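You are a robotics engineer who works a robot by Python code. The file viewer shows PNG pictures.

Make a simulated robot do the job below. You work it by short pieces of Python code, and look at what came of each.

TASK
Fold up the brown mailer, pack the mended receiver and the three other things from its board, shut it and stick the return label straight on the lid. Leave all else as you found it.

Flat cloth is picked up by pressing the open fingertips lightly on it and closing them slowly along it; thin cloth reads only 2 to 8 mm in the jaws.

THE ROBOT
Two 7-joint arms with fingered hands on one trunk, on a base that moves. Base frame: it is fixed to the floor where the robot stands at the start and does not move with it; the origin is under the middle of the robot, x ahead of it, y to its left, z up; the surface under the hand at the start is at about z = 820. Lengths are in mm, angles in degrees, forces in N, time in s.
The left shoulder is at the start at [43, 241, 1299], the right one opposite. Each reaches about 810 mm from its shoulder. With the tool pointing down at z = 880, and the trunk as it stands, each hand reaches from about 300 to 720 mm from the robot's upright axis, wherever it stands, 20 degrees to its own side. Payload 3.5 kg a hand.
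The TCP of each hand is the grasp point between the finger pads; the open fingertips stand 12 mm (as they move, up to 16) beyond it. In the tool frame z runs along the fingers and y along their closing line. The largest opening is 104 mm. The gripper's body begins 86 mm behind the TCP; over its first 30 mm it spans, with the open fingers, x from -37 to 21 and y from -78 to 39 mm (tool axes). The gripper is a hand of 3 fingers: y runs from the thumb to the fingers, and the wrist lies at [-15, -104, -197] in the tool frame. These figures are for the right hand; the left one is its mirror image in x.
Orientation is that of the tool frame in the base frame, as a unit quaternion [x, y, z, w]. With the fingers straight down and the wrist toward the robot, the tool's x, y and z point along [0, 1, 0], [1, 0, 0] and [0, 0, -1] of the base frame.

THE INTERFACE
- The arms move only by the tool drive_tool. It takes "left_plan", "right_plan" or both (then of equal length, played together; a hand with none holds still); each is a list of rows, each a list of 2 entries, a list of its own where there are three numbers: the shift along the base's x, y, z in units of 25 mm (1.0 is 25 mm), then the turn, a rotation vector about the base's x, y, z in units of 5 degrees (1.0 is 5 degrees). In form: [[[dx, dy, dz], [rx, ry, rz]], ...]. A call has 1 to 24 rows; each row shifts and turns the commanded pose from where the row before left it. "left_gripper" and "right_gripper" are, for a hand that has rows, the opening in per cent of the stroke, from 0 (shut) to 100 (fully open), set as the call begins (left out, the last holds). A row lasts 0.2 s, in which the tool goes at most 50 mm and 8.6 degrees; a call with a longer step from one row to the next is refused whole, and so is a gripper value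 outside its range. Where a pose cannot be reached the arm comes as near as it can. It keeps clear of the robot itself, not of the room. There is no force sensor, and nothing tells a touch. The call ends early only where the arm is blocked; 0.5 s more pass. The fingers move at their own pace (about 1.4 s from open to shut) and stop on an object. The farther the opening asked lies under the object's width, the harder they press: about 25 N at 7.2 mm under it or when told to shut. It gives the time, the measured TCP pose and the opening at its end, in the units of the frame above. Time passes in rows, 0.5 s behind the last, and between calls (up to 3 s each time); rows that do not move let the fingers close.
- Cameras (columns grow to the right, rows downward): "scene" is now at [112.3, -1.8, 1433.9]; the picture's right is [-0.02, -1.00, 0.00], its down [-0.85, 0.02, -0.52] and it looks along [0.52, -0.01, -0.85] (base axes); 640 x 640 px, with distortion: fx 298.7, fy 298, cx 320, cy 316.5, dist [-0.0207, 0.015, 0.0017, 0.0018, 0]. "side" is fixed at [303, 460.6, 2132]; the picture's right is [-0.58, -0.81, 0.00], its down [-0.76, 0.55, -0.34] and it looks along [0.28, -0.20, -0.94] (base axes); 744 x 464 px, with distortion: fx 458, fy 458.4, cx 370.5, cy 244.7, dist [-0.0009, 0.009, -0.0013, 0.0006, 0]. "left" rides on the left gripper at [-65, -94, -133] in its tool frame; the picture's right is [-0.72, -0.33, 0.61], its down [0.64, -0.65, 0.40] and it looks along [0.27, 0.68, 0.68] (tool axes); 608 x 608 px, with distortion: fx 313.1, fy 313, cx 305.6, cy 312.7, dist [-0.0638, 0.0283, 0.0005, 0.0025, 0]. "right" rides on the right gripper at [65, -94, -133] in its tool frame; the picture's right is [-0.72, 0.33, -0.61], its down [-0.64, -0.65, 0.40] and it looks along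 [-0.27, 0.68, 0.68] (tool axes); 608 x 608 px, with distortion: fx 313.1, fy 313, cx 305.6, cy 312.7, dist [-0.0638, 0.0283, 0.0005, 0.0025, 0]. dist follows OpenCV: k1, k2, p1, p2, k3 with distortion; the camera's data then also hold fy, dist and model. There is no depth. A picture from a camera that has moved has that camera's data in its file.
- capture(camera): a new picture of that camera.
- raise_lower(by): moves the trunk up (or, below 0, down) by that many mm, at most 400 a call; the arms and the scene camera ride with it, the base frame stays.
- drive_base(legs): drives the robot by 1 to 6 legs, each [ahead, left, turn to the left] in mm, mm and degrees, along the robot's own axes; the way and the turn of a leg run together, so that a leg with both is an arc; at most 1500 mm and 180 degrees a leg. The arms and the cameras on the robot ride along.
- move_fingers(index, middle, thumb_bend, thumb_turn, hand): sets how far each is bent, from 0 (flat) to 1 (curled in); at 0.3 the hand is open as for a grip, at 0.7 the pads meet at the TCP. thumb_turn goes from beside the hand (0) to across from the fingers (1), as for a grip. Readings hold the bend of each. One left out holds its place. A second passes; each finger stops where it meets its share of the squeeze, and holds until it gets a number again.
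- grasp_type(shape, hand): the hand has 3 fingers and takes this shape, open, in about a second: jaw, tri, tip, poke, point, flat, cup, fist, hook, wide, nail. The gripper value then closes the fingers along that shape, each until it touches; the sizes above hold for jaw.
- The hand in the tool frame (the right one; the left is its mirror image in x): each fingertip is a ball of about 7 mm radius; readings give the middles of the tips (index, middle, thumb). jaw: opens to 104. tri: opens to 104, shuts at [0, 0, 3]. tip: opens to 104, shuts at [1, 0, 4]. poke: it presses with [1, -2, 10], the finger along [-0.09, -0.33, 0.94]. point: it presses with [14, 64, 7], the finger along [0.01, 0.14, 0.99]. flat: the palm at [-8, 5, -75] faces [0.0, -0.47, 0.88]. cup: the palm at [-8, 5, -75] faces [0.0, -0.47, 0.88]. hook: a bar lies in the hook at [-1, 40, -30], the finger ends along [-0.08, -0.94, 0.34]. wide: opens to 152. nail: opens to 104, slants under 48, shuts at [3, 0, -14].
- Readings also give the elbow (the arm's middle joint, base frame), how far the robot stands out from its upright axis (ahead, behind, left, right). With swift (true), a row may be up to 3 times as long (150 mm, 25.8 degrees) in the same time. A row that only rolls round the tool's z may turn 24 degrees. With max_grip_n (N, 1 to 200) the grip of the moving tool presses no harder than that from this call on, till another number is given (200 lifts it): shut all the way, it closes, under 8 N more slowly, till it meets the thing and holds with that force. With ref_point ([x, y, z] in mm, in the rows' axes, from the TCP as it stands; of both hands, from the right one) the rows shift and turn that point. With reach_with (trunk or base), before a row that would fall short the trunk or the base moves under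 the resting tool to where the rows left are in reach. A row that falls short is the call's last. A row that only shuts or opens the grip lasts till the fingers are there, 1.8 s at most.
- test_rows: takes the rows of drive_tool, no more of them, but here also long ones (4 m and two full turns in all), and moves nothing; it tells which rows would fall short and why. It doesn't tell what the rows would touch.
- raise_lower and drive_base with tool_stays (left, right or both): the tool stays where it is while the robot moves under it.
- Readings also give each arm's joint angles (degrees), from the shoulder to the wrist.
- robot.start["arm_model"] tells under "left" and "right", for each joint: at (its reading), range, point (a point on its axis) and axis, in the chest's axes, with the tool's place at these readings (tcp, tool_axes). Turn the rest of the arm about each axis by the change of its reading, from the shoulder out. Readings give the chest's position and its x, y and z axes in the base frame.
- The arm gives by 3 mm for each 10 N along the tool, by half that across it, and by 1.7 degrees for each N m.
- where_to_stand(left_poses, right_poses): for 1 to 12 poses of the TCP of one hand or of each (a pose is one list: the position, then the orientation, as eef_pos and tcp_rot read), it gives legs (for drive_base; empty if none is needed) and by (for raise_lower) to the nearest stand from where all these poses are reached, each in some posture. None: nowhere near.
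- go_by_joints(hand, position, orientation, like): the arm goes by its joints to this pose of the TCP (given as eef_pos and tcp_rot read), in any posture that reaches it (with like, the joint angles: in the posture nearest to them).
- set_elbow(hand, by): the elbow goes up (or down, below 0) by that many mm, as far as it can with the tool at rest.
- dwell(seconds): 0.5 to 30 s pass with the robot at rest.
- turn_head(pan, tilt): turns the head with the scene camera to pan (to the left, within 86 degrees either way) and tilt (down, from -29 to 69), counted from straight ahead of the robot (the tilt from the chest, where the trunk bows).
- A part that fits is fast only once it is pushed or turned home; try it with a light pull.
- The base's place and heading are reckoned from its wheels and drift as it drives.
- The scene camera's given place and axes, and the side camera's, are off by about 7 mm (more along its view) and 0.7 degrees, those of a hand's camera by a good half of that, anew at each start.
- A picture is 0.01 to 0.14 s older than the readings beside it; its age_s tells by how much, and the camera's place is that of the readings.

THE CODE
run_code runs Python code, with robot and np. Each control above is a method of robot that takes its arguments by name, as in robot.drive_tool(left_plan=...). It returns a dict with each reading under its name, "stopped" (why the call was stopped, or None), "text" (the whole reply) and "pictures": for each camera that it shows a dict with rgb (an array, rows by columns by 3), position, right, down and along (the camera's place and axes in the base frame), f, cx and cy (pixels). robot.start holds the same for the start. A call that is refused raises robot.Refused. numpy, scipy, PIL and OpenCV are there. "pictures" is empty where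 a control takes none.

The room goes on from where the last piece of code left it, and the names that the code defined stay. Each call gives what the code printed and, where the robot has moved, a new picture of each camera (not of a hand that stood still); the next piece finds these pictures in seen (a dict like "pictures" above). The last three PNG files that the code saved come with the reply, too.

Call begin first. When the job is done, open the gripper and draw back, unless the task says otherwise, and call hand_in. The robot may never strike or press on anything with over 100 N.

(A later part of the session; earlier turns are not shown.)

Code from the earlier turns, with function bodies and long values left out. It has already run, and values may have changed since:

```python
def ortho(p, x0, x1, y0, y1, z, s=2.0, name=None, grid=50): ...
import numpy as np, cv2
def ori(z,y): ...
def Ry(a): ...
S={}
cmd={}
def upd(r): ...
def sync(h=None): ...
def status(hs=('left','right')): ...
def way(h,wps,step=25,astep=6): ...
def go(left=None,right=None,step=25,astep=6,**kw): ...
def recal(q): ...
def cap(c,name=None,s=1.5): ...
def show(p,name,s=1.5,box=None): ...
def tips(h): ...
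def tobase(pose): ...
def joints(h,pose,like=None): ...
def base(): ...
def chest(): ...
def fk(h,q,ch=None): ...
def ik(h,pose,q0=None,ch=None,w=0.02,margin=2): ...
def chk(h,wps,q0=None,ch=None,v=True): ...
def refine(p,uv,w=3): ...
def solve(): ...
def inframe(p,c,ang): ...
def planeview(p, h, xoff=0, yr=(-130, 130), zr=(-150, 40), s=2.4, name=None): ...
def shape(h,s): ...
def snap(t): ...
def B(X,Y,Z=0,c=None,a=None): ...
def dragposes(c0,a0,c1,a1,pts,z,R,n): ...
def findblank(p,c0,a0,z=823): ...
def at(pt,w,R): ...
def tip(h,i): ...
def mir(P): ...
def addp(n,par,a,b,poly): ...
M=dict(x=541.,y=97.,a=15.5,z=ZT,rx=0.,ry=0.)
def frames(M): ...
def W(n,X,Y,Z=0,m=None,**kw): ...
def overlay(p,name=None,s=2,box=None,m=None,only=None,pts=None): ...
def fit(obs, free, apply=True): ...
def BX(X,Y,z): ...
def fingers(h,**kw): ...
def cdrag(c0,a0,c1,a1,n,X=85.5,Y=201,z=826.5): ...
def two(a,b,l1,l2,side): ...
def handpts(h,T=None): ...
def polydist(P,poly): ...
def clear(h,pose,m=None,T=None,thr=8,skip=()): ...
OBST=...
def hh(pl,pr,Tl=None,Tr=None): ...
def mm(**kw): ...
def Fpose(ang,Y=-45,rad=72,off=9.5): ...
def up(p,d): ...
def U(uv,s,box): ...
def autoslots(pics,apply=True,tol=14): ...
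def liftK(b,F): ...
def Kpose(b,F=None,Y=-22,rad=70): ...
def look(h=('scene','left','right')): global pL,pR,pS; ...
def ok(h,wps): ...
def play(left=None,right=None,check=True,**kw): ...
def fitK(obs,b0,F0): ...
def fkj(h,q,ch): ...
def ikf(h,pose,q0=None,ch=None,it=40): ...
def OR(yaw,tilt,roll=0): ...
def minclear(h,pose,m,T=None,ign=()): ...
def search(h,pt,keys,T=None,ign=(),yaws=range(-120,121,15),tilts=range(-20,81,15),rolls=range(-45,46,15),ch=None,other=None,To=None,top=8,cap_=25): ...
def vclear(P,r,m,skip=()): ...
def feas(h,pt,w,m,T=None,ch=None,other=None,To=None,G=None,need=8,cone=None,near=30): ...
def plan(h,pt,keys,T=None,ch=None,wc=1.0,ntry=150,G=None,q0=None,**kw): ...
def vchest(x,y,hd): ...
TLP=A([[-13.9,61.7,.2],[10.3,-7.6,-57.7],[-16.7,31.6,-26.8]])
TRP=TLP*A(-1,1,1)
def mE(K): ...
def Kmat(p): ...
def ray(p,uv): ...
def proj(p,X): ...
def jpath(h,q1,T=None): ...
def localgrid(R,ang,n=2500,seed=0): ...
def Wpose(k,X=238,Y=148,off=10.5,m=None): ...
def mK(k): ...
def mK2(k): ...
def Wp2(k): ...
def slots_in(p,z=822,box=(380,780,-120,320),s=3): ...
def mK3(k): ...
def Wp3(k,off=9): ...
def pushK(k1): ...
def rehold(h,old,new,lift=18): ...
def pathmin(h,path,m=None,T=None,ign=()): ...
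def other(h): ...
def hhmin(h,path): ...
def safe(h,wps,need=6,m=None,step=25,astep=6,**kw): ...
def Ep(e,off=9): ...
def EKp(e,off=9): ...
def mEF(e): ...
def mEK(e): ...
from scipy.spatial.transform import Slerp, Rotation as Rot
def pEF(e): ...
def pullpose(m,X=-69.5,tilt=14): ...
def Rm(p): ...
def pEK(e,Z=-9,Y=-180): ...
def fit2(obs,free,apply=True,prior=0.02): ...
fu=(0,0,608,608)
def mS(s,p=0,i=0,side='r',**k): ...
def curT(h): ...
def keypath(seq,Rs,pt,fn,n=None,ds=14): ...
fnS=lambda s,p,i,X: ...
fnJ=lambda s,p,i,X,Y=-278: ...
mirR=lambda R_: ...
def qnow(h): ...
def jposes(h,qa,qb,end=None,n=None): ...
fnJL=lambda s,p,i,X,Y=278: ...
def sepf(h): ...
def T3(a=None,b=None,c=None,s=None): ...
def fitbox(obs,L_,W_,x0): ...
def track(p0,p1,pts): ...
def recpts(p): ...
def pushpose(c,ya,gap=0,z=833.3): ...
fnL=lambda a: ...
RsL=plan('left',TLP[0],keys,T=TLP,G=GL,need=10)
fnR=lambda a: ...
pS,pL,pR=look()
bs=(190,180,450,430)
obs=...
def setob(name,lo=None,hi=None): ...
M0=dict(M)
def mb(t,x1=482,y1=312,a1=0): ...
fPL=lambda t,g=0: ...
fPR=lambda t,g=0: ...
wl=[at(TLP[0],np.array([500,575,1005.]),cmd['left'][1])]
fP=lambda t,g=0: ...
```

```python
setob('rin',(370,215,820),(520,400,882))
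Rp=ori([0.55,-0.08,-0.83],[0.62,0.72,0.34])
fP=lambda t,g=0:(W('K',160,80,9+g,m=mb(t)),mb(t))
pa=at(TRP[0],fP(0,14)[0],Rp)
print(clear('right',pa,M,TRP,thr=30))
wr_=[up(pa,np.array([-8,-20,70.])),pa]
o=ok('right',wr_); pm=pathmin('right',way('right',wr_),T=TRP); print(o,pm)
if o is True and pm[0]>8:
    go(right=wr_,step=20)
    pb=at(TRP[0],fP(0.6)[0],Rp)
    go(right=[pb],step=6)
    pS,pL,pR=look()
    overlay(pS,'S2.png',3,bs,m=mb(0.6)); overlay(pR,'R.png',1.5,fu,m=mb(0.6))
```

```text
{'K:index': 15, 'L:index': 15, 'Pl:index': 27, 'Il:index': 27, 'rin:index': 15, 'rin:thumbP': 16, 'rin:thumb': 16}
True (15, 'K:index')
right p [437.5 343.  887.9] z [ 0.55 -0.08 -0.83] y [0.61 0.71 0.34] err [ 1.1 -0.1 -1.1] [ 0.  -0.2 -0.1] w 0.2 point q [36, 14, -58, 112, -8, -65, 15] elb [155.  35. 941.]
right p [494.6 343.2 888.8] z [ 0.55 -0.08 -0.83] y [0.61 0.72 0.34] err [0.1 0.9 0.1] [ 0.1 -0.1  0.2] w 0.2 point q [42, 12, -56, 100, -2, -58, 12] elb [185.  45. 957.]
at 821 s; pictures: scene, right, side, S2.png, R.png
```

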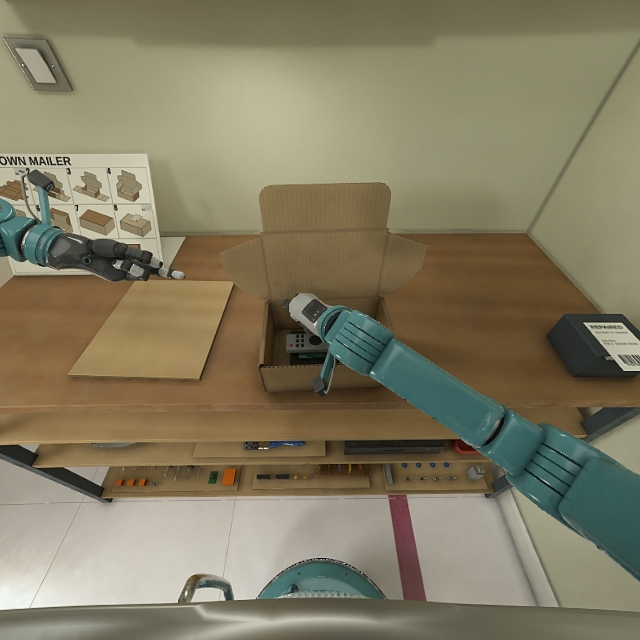

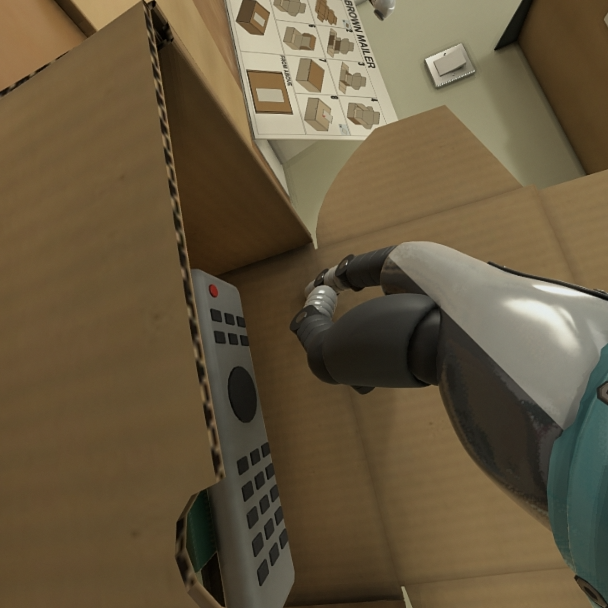

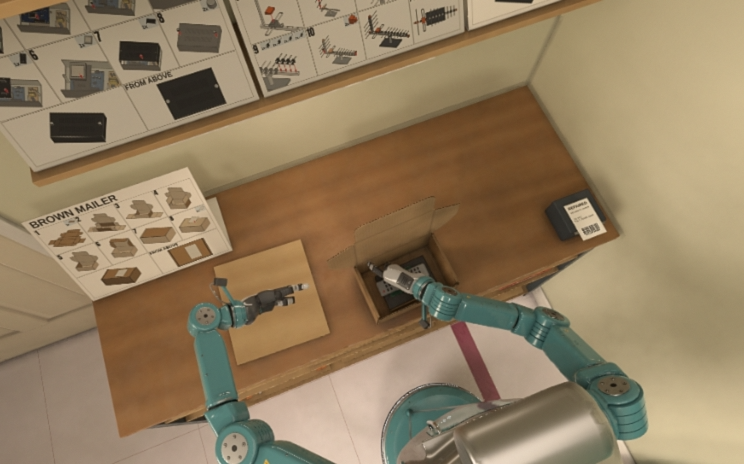

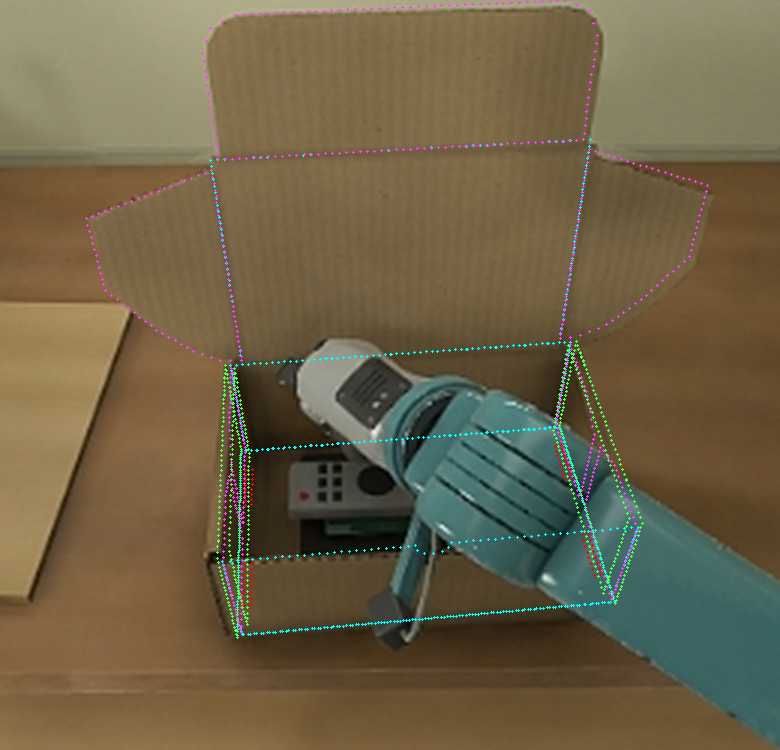

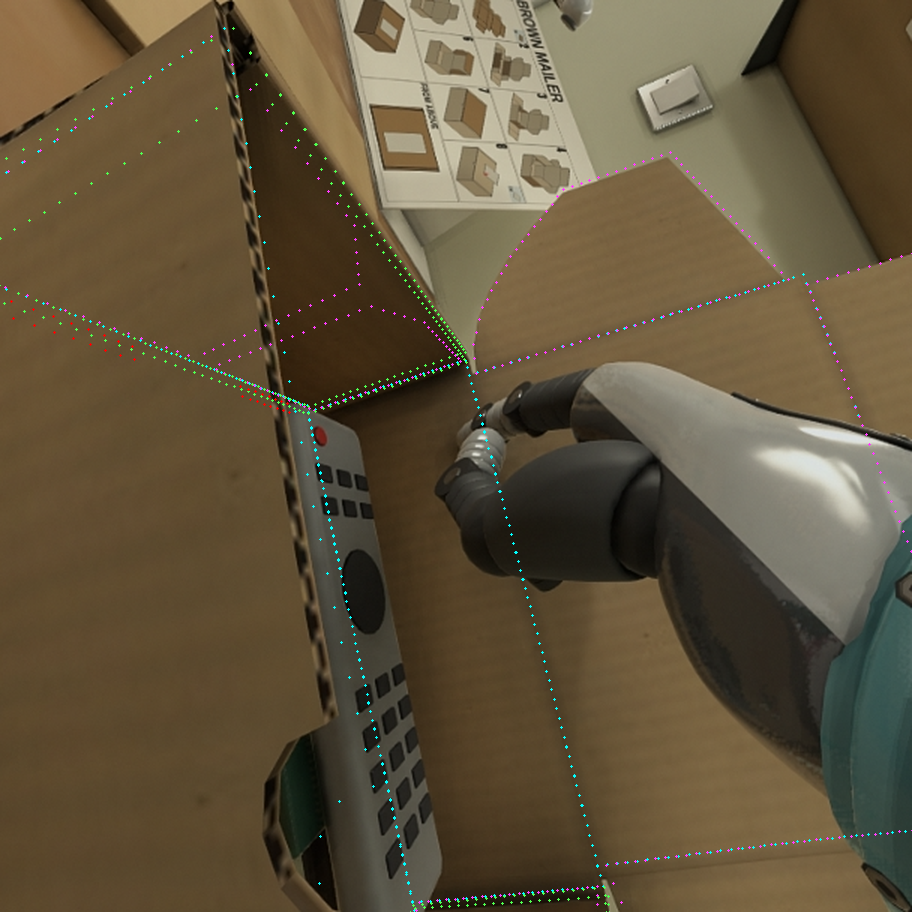

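```python
M.update(mb(0.6))
obs=[(pS,'F',-78.5,121,U((228,634),3,bs)),(pS,'L',319.5,111.5,U((211,160),3,bs)),(pS,'L',319.5,-111.5,U((594,148),3,bs)),
(pS,'Wl',286,190,U((90,217),3,bs)),(pS,'Wr',286,-190,U((712,195),3,bs)),(pS,'F',-165,121,U((208,552),3,bs)),
(pR,'Wl',286,190,U((667,157),1.5,fu)),(pR,'Wl',234,190,U((562,193),1.5,fu)),(pR,'L',165.5,111.5,U((475,374),1.5,fu))]
fit2(obs,['x','y','a','L'])
M0=dict(M)
Yp=22
g0=at(TRP[0],W('K',160,80,9+10),Rp); g1=at(TRP[0],W('K',160,Yp,9+10),Rp)
m1=mm(x=M['x']+26,a=M['a']-1)
g2=at(TRP[0],W('K',160,Yp,9,m=m1),Rp)
setob('rin',(385,225,820),(520,400,882))
print(pathmin('right',way('right',[g0,g1]),T=TRP), clear('right',g2,m1,TRP,thr=30))
go(right=[g0,g1],step=12); go(right=[g2],step=6)
go(right=[up(g2,np.array([-14,0,4.])),up(g2,np.array([-50,-30,95.]))],step=15)
M.update(m1)
pS,pL,pR=look()
overlay(pS,'S2.png',3,bs); overlay(pR,'R.png',1.5,fu)
```

```text
{'x': np.float64(460.9), 'y': np.float64(314.0), 'a': np.float64(3.3), 'L': np.float64(0.0)} res [ 0.2 -1.7 -0.9  0.1 -0.6 -0.2 -1.7 -0.7 -0.1  0.1 -0.1  1.7  0.9 -0.4  1.1  1.  -2.6  0.9]
(11, 'K:index') {'K:index': 1, 'L:indexP': 26, 'L:index': 2, 'L:middleP': 26, 'L:middle': 26, 'rin:thumbP': 16, 'rin:thumb': 16}
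right p [493.  287.8 889.1] z [ 0.55 -0.08 -0.83] y [0.61 0.71 0.34] err [1.9 2.  0.2] [ 0.1 -0.3  0. ] w 0.2 point q [41, 22, -54, 107, 3, -56, 12] elb [176.  -9. 963.]
right p [528.2 285.8 890.3] z [ 0.55 -0.08 -0.83] y [0.61 0.72 0.34] err [0.7 0.6 1.6] [ 0.1 -0.1  0.2] w 95.9 point q [45, 20, -53, 99, 7, -52, 9] elb [193.   1. 973.]
right p [478.2 256.8 984.4] z [ 0.55 -0.08 -0.83] y [0.61 0.71 0.34] err [0.7 1.7 0.7] [-0.  -0.2  0. ] w 95.9 point q [49, 28, -49, 121, 15, -70, 10] elb [196. -37. 998.]
at 827 s; pictures: scene, right, side, S2.png, R.png
```

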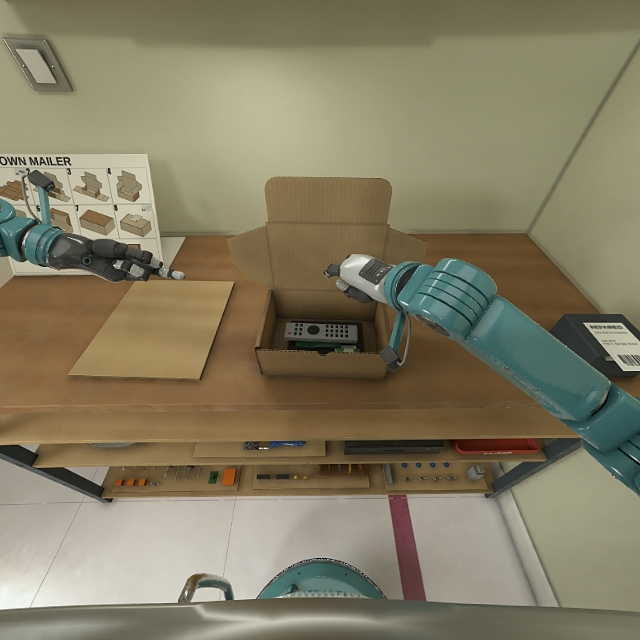

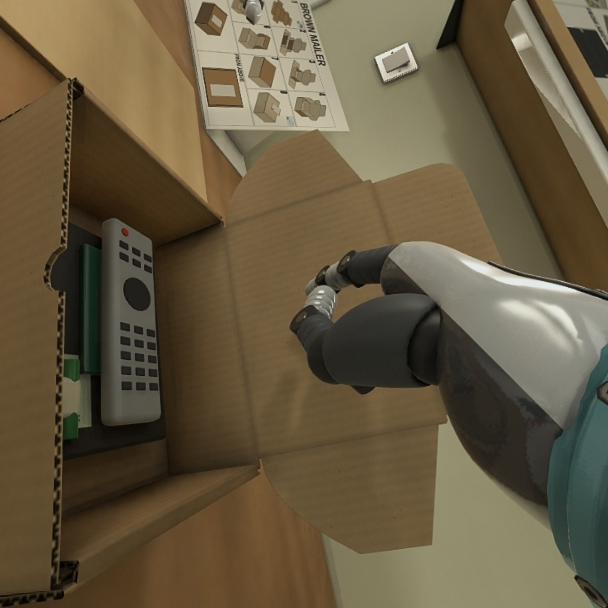

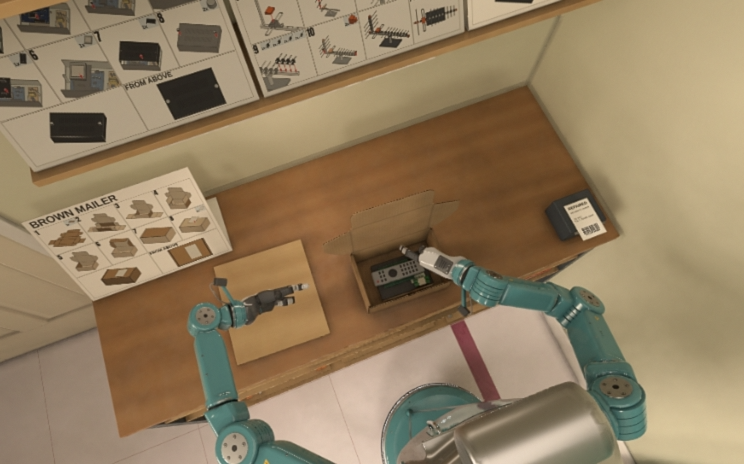

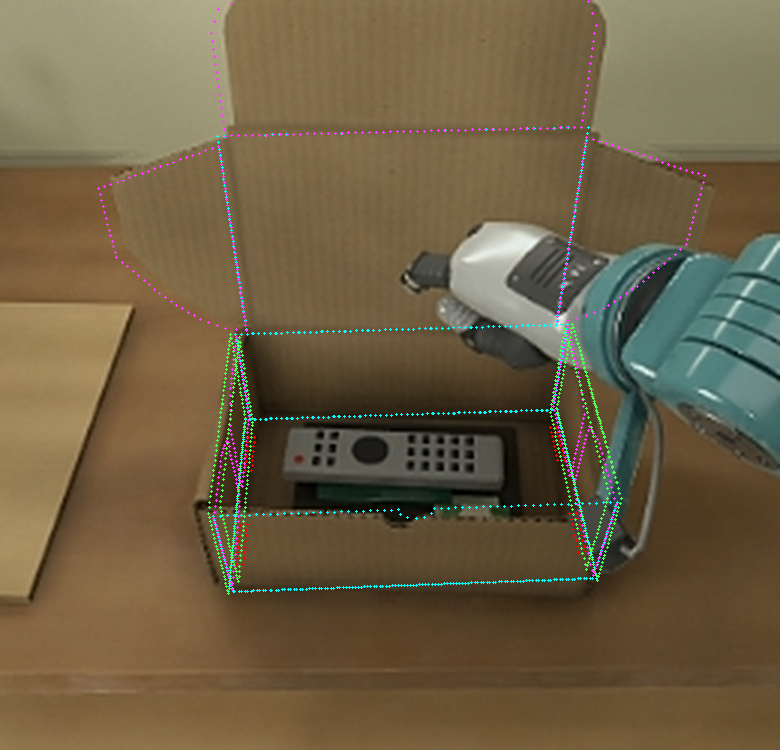

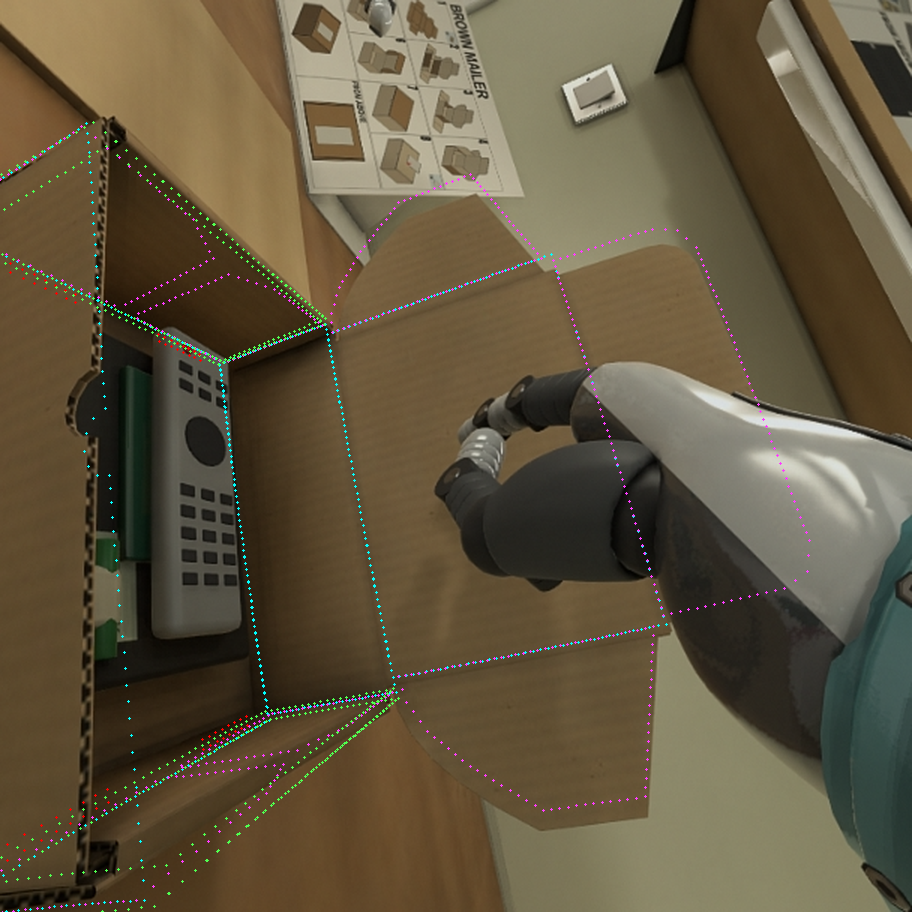

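```python
obs=[(pS,'F',-78.5,121,U((214,582),3,bs)),(pS,'L',319.5,111.5,U((226,126),3,bs)),(pS,'L',319.5,-111.5,U((598,133),3,bs)),
(pS,'Wl',286,190,U((110,178),3,bs)),(pS,'Wr',286,-190,U((714,186),3,bs)),(pS,'F',-165,121,U((196,505),3,bs)),
(pR,'Wl',286,190,U((476,194),1.5,fu)),(pR,'L',165.5,111.5,U((338,340),1.5,fu)),(pR,'Wr',286,-190,U((648,816),1.5,fu)),(pR,'Wr',234,-190,U((541,830),1.5,fu)),(pR,'L',319.5,-111.5,U((671,634),1.5,fu)),(pR,'L',319.5,111.5,U((555,269),1.5,fu))]
fit2(obs,['x','y','a','L'])
go(right=[up(cmd['right'],np.array([-45,0,25.]))])
r=robot.drive_base(legs=[[52,-8,0]]); upd(r); sync()
print(r['stopped'], base()); status()
pS,pL,pR=look()
bs=(190,160,450,430)
overlay(pS,'S2.png',3,bs); overlay(pR,'R.png',1.5,fu); overlay(pL,'L.png',1.5,fu)
```

```text
{'x': np.float64(486.5), 'y': np.float64(318.0), 'a': np.float64(-2.2), 'L': np.float64(-0.8)} res [ 1.4 -0.6 -0.5  0.5 -1.   0.1 -0.4 -1.1  0.1  0.6  0.2  0.2  0.6  0.5 -2.3  1.9  1.5  0.3  0.6  0.1 -0.8 -1.6 -0.8 -0.5]
right p [ 433.1  256.1 1007. ] z [ 0.55 -0.08 -0.83] y [0.61 0.71 0.34] err [ 0.5  1.  -1.7] [ 0.2 -0.1 -0. ] w 95.9 point q [48, 29, -48, 132, 15, -79, 13] elb [191. -44. 998.]
None [-15.52417993 315.40687982   0.        ]
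left p [ 517.   588.  1055.8] z [-0.3  -0.94  0.14] y [ 0.35 -0.25 -0.91] err [0. 0. 0.] [0. 0. 0.] w 0.0 point q [76, 53, -66, 57, 140, -90, 62] elb [ 246.  785. 1128.]
right p [ 485.6  247.5 1008.1] z [ 0.55 -0.08 -0.83] y [0.61 0.71 0.34] err [0. 0. 0.] [0. 0. 0.] w 95.9 point q [48, 29, -48, 132, 15, -80, 13] elb [246. -48. 997.]
at 829 s; pictures: scene, right, left, side, S2.png, R.png, L.png
```

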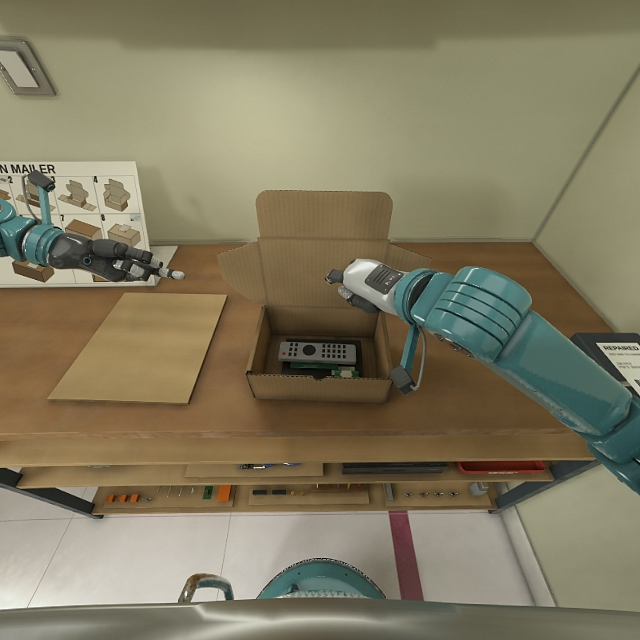

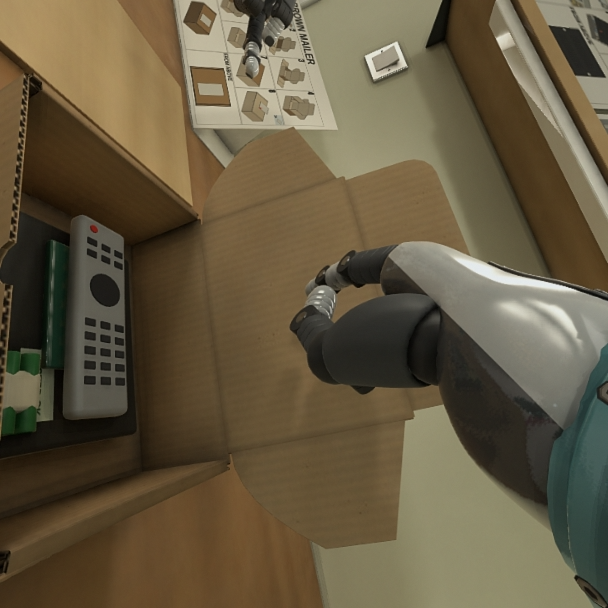

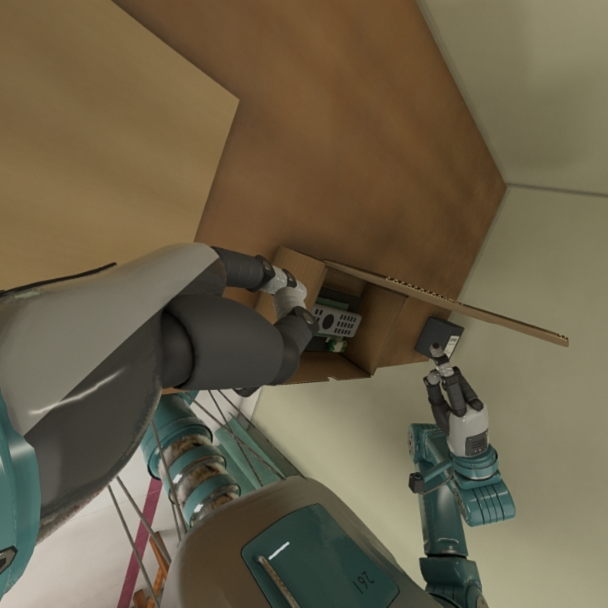

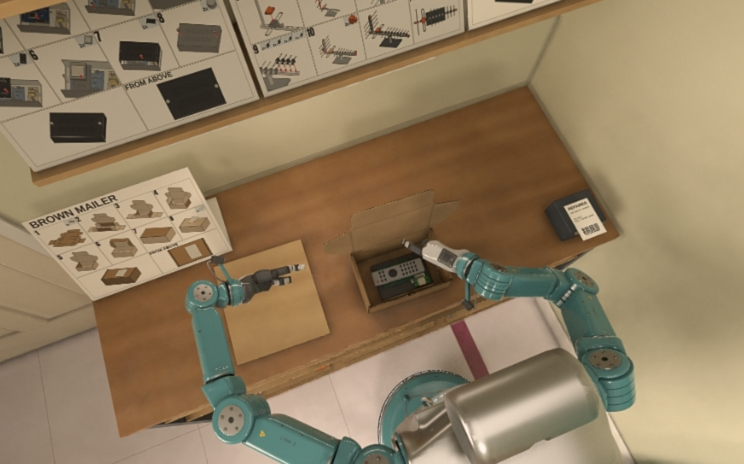

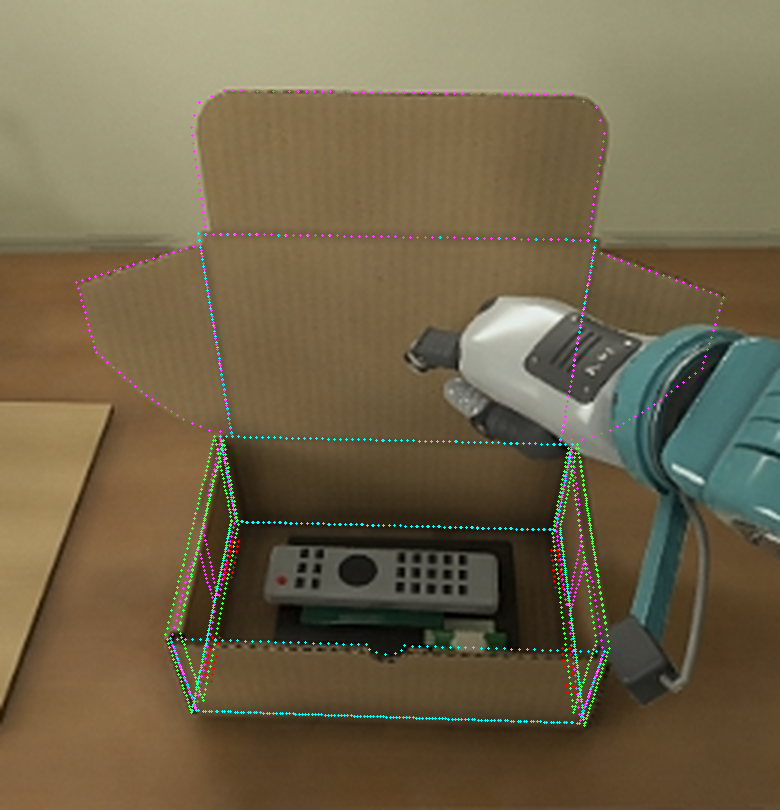

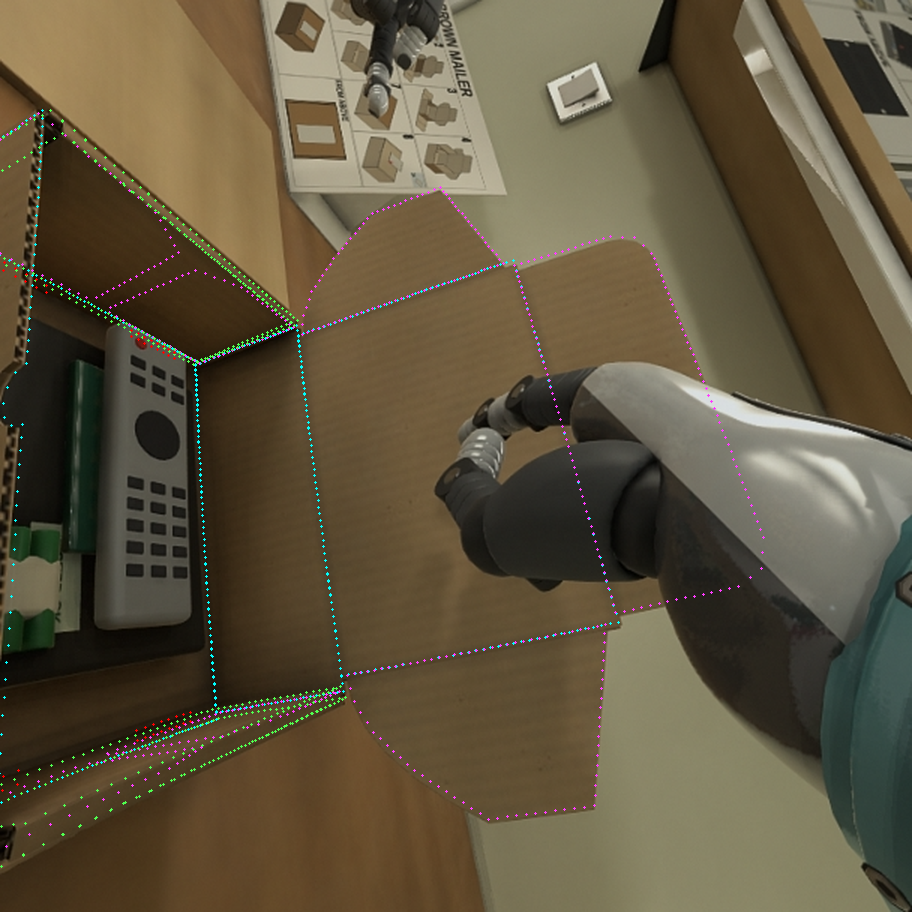

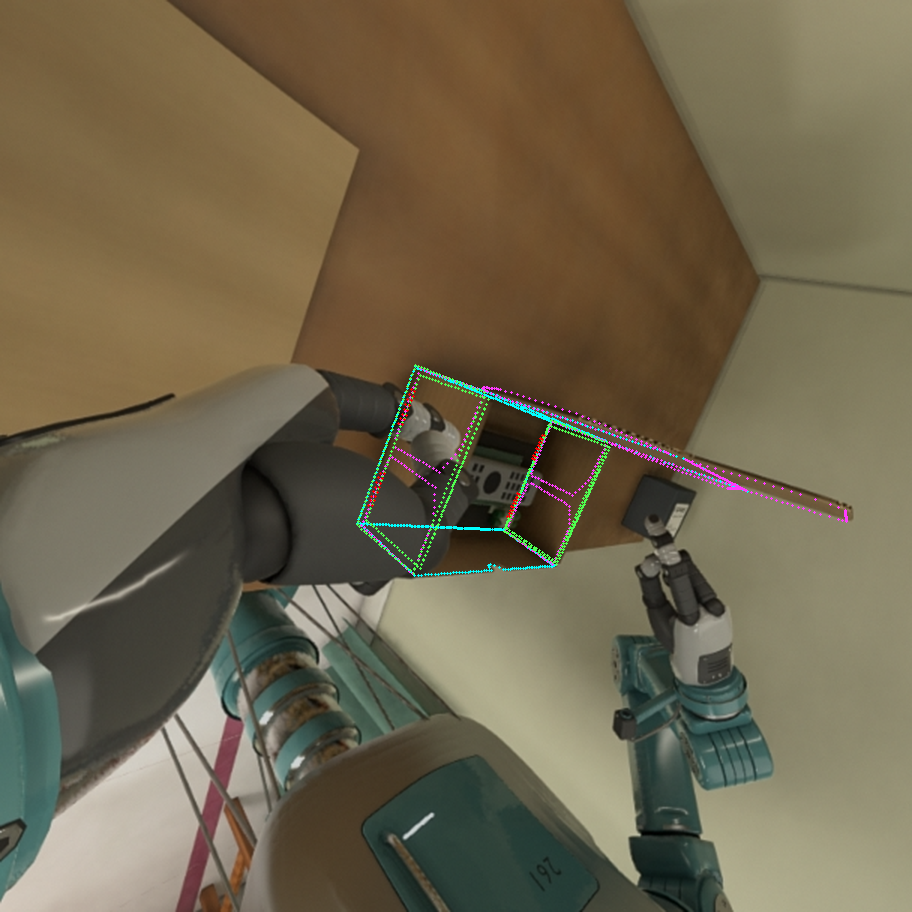

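```python
ortho(pR,400,580,190,440,853,4,'O1.png',20)
ortho(pS,400,580,190,440,853,4,'O2.png',20)
print(BX(-45,40,853),BX(-45,0,853))
```

```text
[443.0926461  359.65780191 853.        ] [441.55993193 319.68717786 853.        ]
at 829 s; pictures: O1.png, O2.png
```

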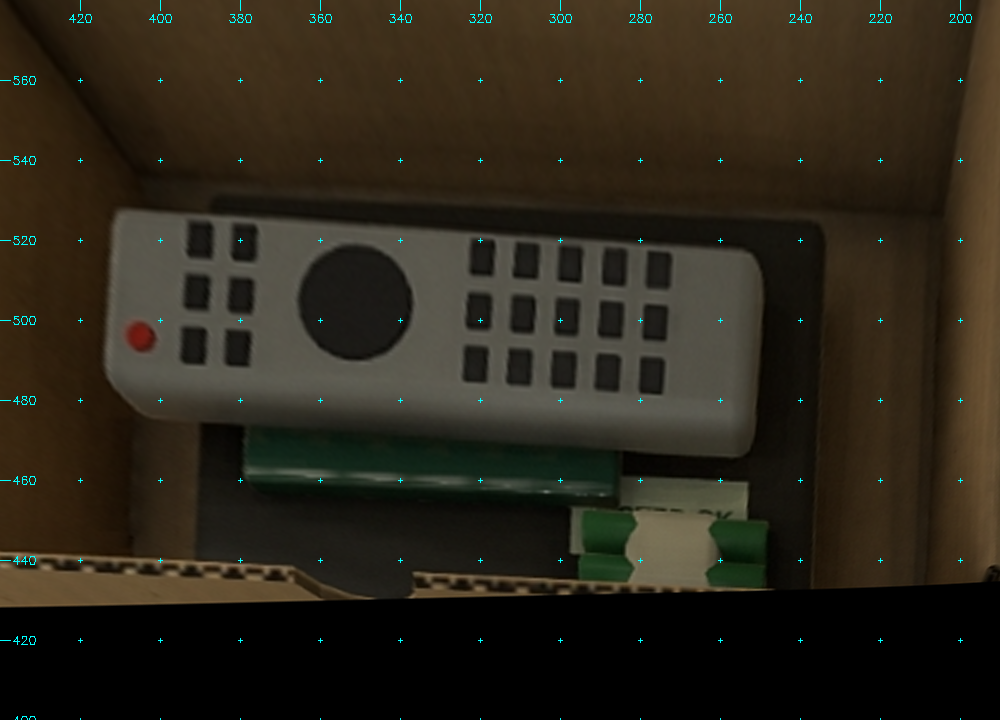

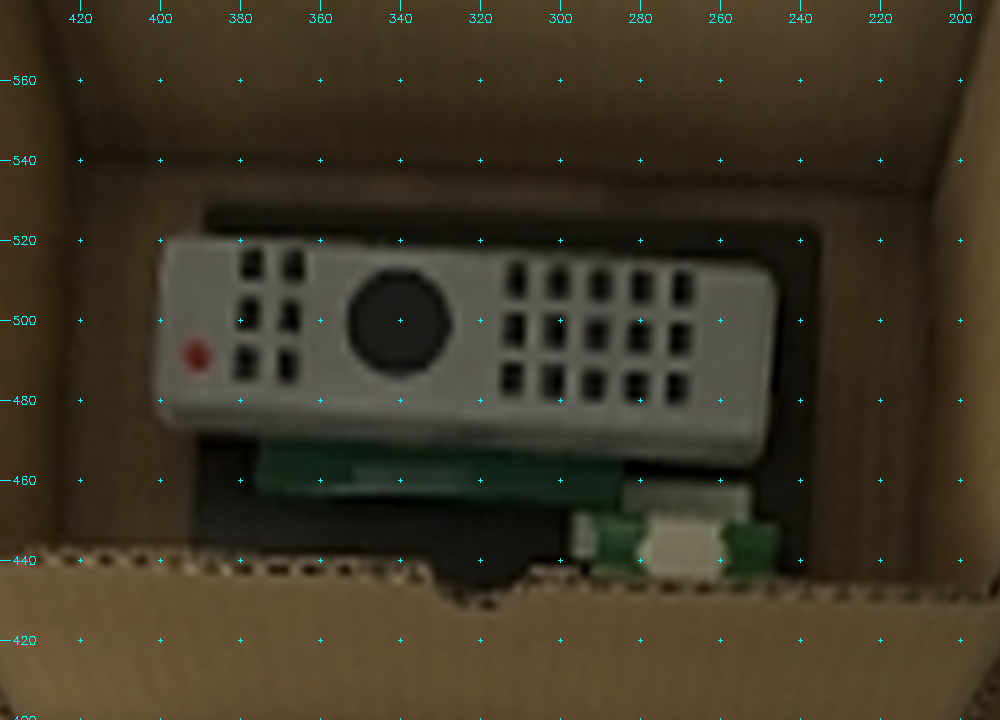

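```python
Rh=Ry(-4)*ori([0,0,-1],[0.04,1,0])
print(Rh.as_matrix().round(2))
pw=(np.array([442,335,985.]),Rh)
Rm_=Slerp([0,1],Rot.concatenate([cmd['right'][1],Rh]))(0.5)
wr_=[(np.array([462,290,1000.]),Rm_),pw]
o=ok('right',wr_); pm=pathmin('right',way('right',wr_),T=TRP); print(o,pm)
chk('right',wr_)
if o is True and pm[0]>10:
    go(right=wr_)
    shape('right','poke'); r=robot.dwell(seconds=2); upd(r)
    TRK=curT('right'); print(TRK)
    setob('rin')
    setob('remote',(464,245,853),(515,402,882)); setob('batt',(425,245,853),(452,297,869)); setob('vcard',(455,283,853),(512,378,861))
    ph=at(TRK[0],np.array([440,345,860.]),Rh)
    print(ph[0],clear('right',ph,M,TRK,thr=25))
    pS,pL,pR=look(); show(pL,'L.png',1.5,fu)
```

```text
[[-1.    0.04  0.07]
 [ 0.04  1.    0.  ]
 [-0.07  0.   -1.  ]]
True (40, '')
right [ 462.  290. 1000.] ep 0 er 0 [56, 24, -46, 121, 46, -81, -4] elb [ 277.  -28. 1023.] wr [ 371.  187. 1176.]
right [442. 335. 985.] ep 0 er 0 [62, 13, -47, 101, 68, -88, -23] elb [ 308.   28. 1040.] wr [ 439.  230. 1183.]
right p [443.  334.7 984.3] z [ 0.07  0.   -1.  ] y [0.04 1.   0.  ] err [ 1.  -0.3 -0.7] [ 0.1 -0.3 -0.1] w 95.9 point q [65, 16, -51, 101, 70, -84, -22] elb [ 313.   15. 1053.]
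poke [[2.2, 4.2, 4.3], [-8.7, -2.5, -44.6], [12.8, 1.1, -37.3]] [0.68, 0.91, 1.0, 0.9] 0.1
[[  2.    1.8   3.1]
 [ -9.3  -5.  -47.3]
 [  6.6  -4.6 -40.5]]
[441.70552162 343.1215022  863.22683157] {'F:indexP': 16, 'F:index': 18, 'F:thumbB': 17, 'F:thumbP': 17, 'F:thumb': 17, 'remote:index': 17, 'remote:middleP': 10, 'remote:middle': 10, 'batt:thumbP': 19, 'batt:thumb': 19, 'vcard:index': 8}
at 836 s; pictures: scene, right, side, L.png
```

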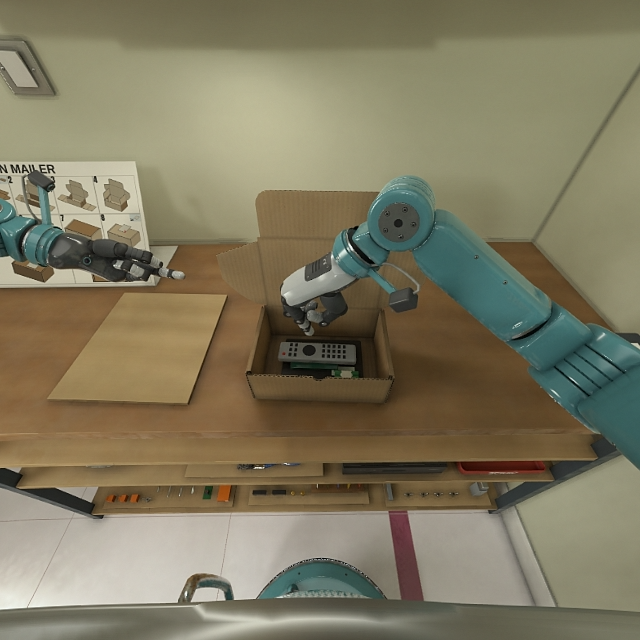

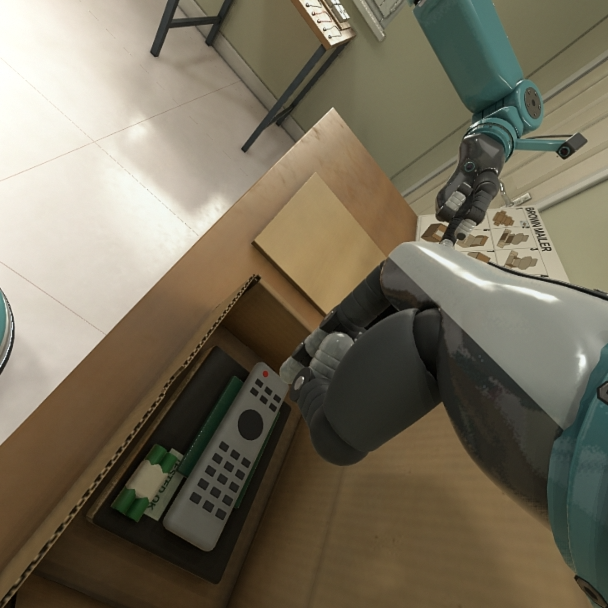

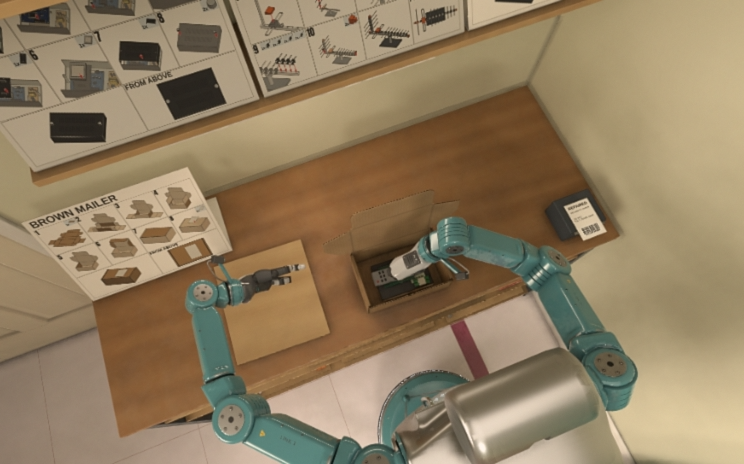

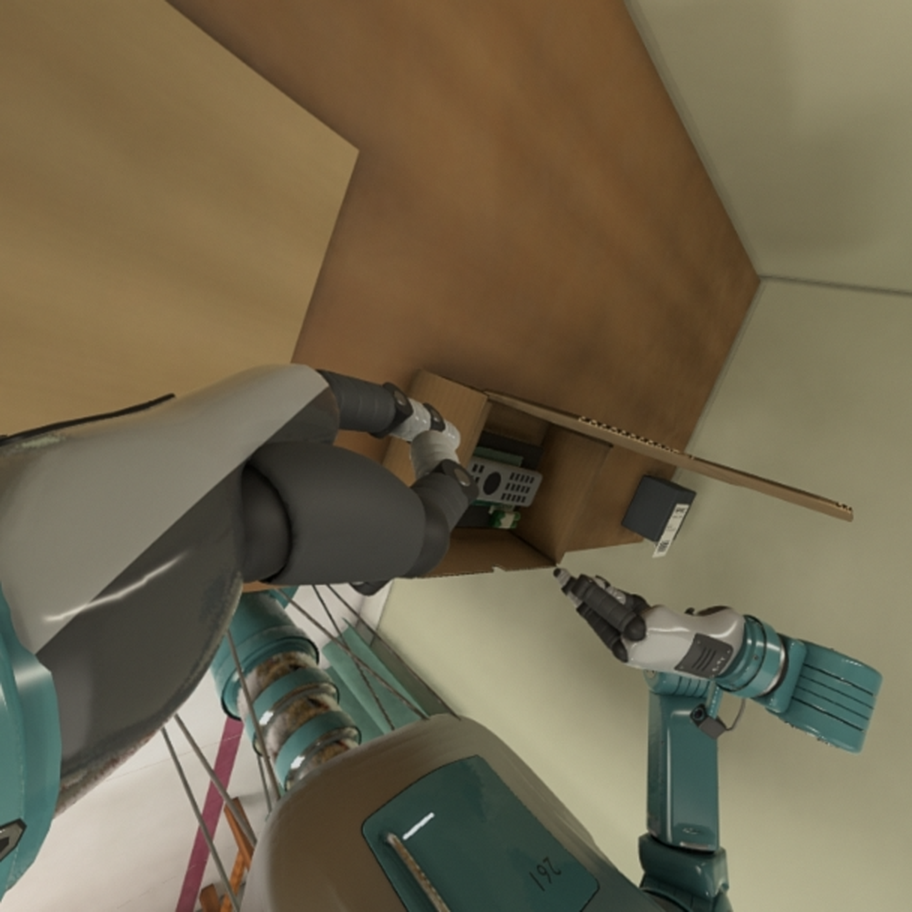

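```python
hp=lambda z:at(TRK[0],np.array([439,345,z]),Rh)
go(right=[hp(900),hp(868)],step=15)
for z in (862,858,855):
    go(right=[hp(z)],step=3); r=robot.dwell(seconds=0.5); upd(r)
    print(z, np.round(tips('right')[0],1), np.round(curT('right')[0],1), np.round(S['right'][0]-cmd['right'][0],1) if isinstance(S['right'],tuple) else '')
pS,pL,pR=look(); show(pR,'R.png',1.5,fu)
```

```text
right p [440.1 343.1 870.1] z [ 0.07  0.   -1.  ] y [0.04 1.   0.  ] err [-0.6 -0.1 -1.1] [ 0.1 -0.3 -0.1] w 0.1 poke q [54, 16, -56, 95, 62, -72, -30] elb [ 279.   19. 1003.]
right p [439.6 343.9 863.4] z [ 0.07  0.   -1.  ] y [0.04 1.   0.  ] err [-1.1  0.7 -1.8] [ 0.1 -0.1 -0.1] w 0.1 poke q [54, 16, -57, 94, 62, -72, -30] elb [ 278.   14. 1001.]
862 [438.  345.6 860.3] [2.  1.8 3.1] [-1.   0.6 -1.7]
right p [440.1 343.8 864.5] z [ 0.08  0.01 -1.  ] y [0.04 1.   0.01] err [-0.6  0.7  3.3] [ 0.3 -0.5 -0.1] w 0.1 poke q [54, 16, -57, 94, 62, -72, -30] elb [ 278.   14. 1001.]
858 [438.2 344.2 862.2] [ 1.8 -0.1  2.3] [-0.9  1.1  3.4]
right p [440.2 346.3 864.3] z [ 0.08  0.01 -1.  ] y [0.04 1.   0.01] err [-0.5  3.2  6.1] [ 0.6 -0.4 -0. ] w 0.1 poke q [54, 16, -57, 94, 62, -71, -31] elb [ 276.   20. 1001.]
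855 [439.2 346.  861.9] [ 1.2 -0.   2.4] [-0.5  2.9  6.2]
at 841 s; pictures: scene, right, side, R.png
```

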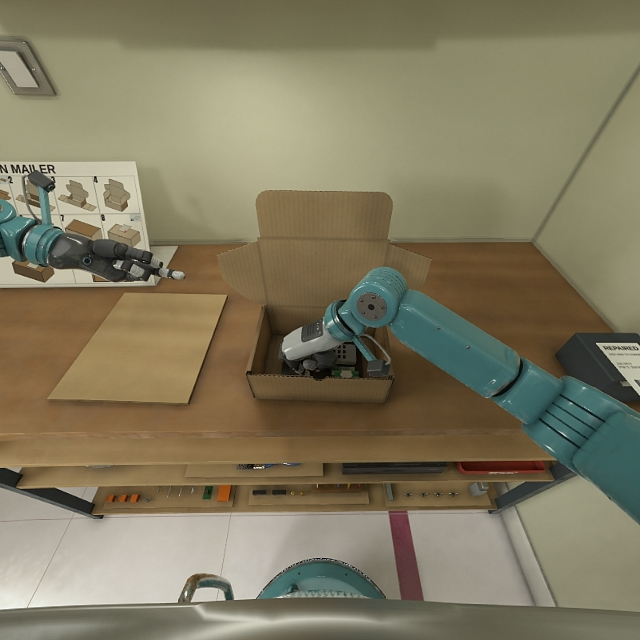

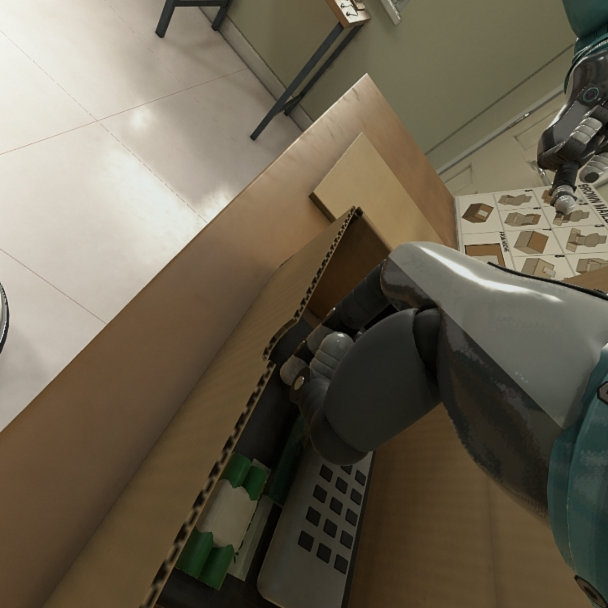

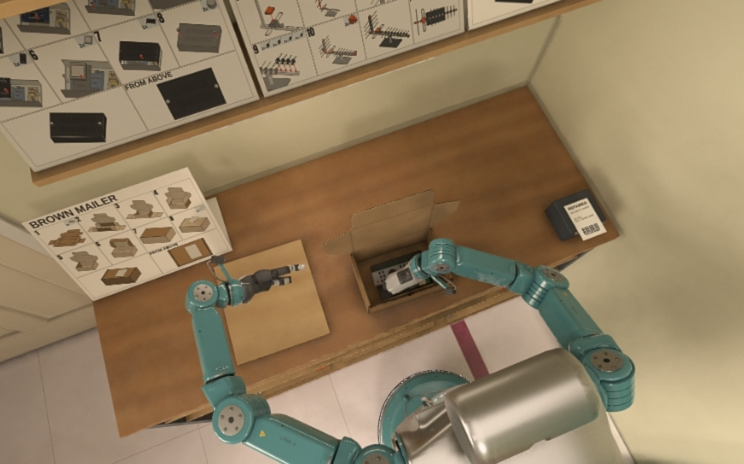

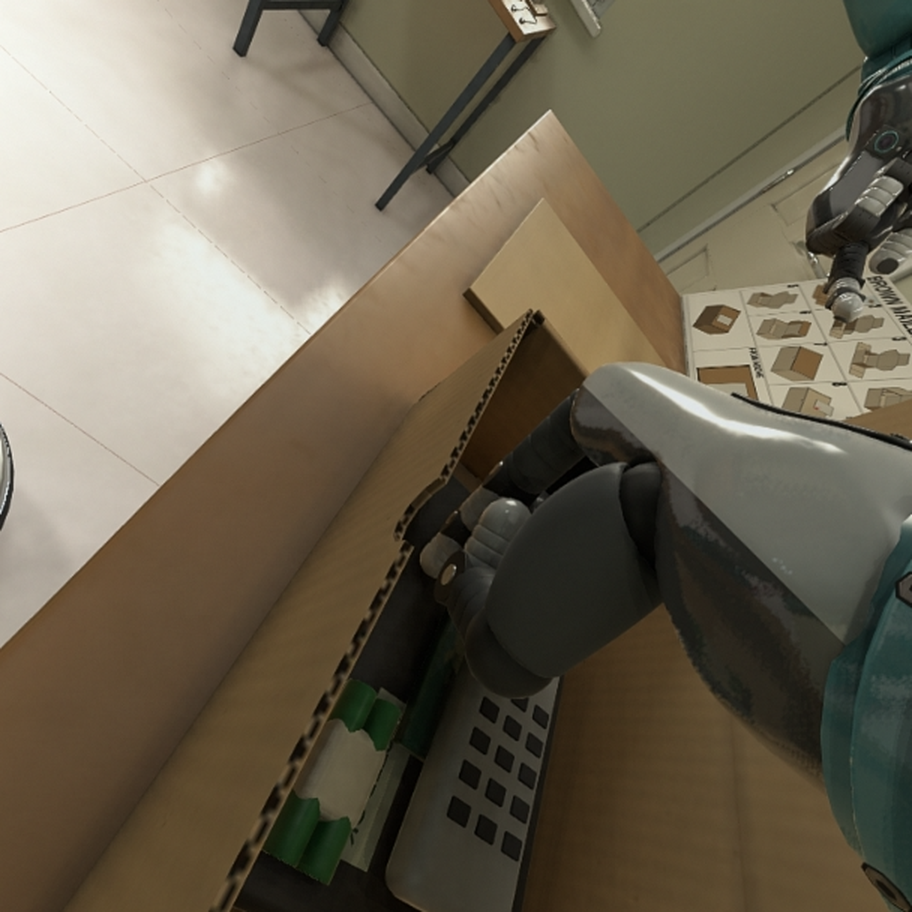

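```python
M['Wl']=0
fnL=lambda a,l:(W('Wl',250,175,-9,m=mm(Wl=a,L=l)),mm(Wl=max(a,0),L=l))
seqL=[(-14,0),(0,0),(30,6),(60,6),(90,2),(120,0)]
pathL,msL=keypath(seqL,RsL,TLP[0],fnL,ds=10)
angs=np.array([m['Wl'] for m in msL]); print(np.round(angs))
wC=at(TLP[0],fnL(-14,0)[0]+np.array([0,45,3.]),RsL[0])
wl=[wC,pathL[0]]
o=ok('left',wl); pm=pathmin('left',way('left',wl),T=TLP); print(o,pm)
print([hh(p,cmd['right'],TLP,TRK) for p in pathL[::3]])
if o is True and pm[0]>6:
    go(left=wl,step=15)
    i45=int(np.argmin(np.abs(angs-45)))
    play(left=pathL[1:i45+1])
    M.update(msL[i45])
    pS,pL,pR=look()
    overlay(pS,'S2.png',3,bs); overlay(pL,'L.png',1.5,fu)
```

```text
[  0.   0.   0.   6.  12.  18.  24.  30.  38.  45.  52.  60.  68.  75.  82.  90.  98. 105. 112. 120.]
True (12, 'Wl:thumb')
[(177, 'index', 'palm'), (164, 'index', 'palm'), (146, 'index', 'palm'), (124, 'index', 'palm'), (102, 'index', 'palm'), (84, 'index', 'palm'), (71, 'index', 'palm')]
left p [ 568.2  500.1 1045.8] z [-0.3  -0.95  0.09] y [ 0.34 -0.2  -0.92] err [ 1.3 -0.6  2.1] [ 0.  -0.1  0.1] w 0.0 point q [80, 38, -66, 48, 133, -85, 66] elb [ 302.  723. 1130.]
left p [ 493.9  494.9 1041.9] z [-0.32 -0.94  0.05] y [ 0.38 -0.18 -0.91] err [0.6 0.6 1.9] [ 0.  -0.4  0.2] w 0.0 point q [73, 55, -66, 81, 133, -72, 73] elb [ 237.  791. 1123.]
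at 846 s; pictures: scene, left, side, S2.png, L.png
```

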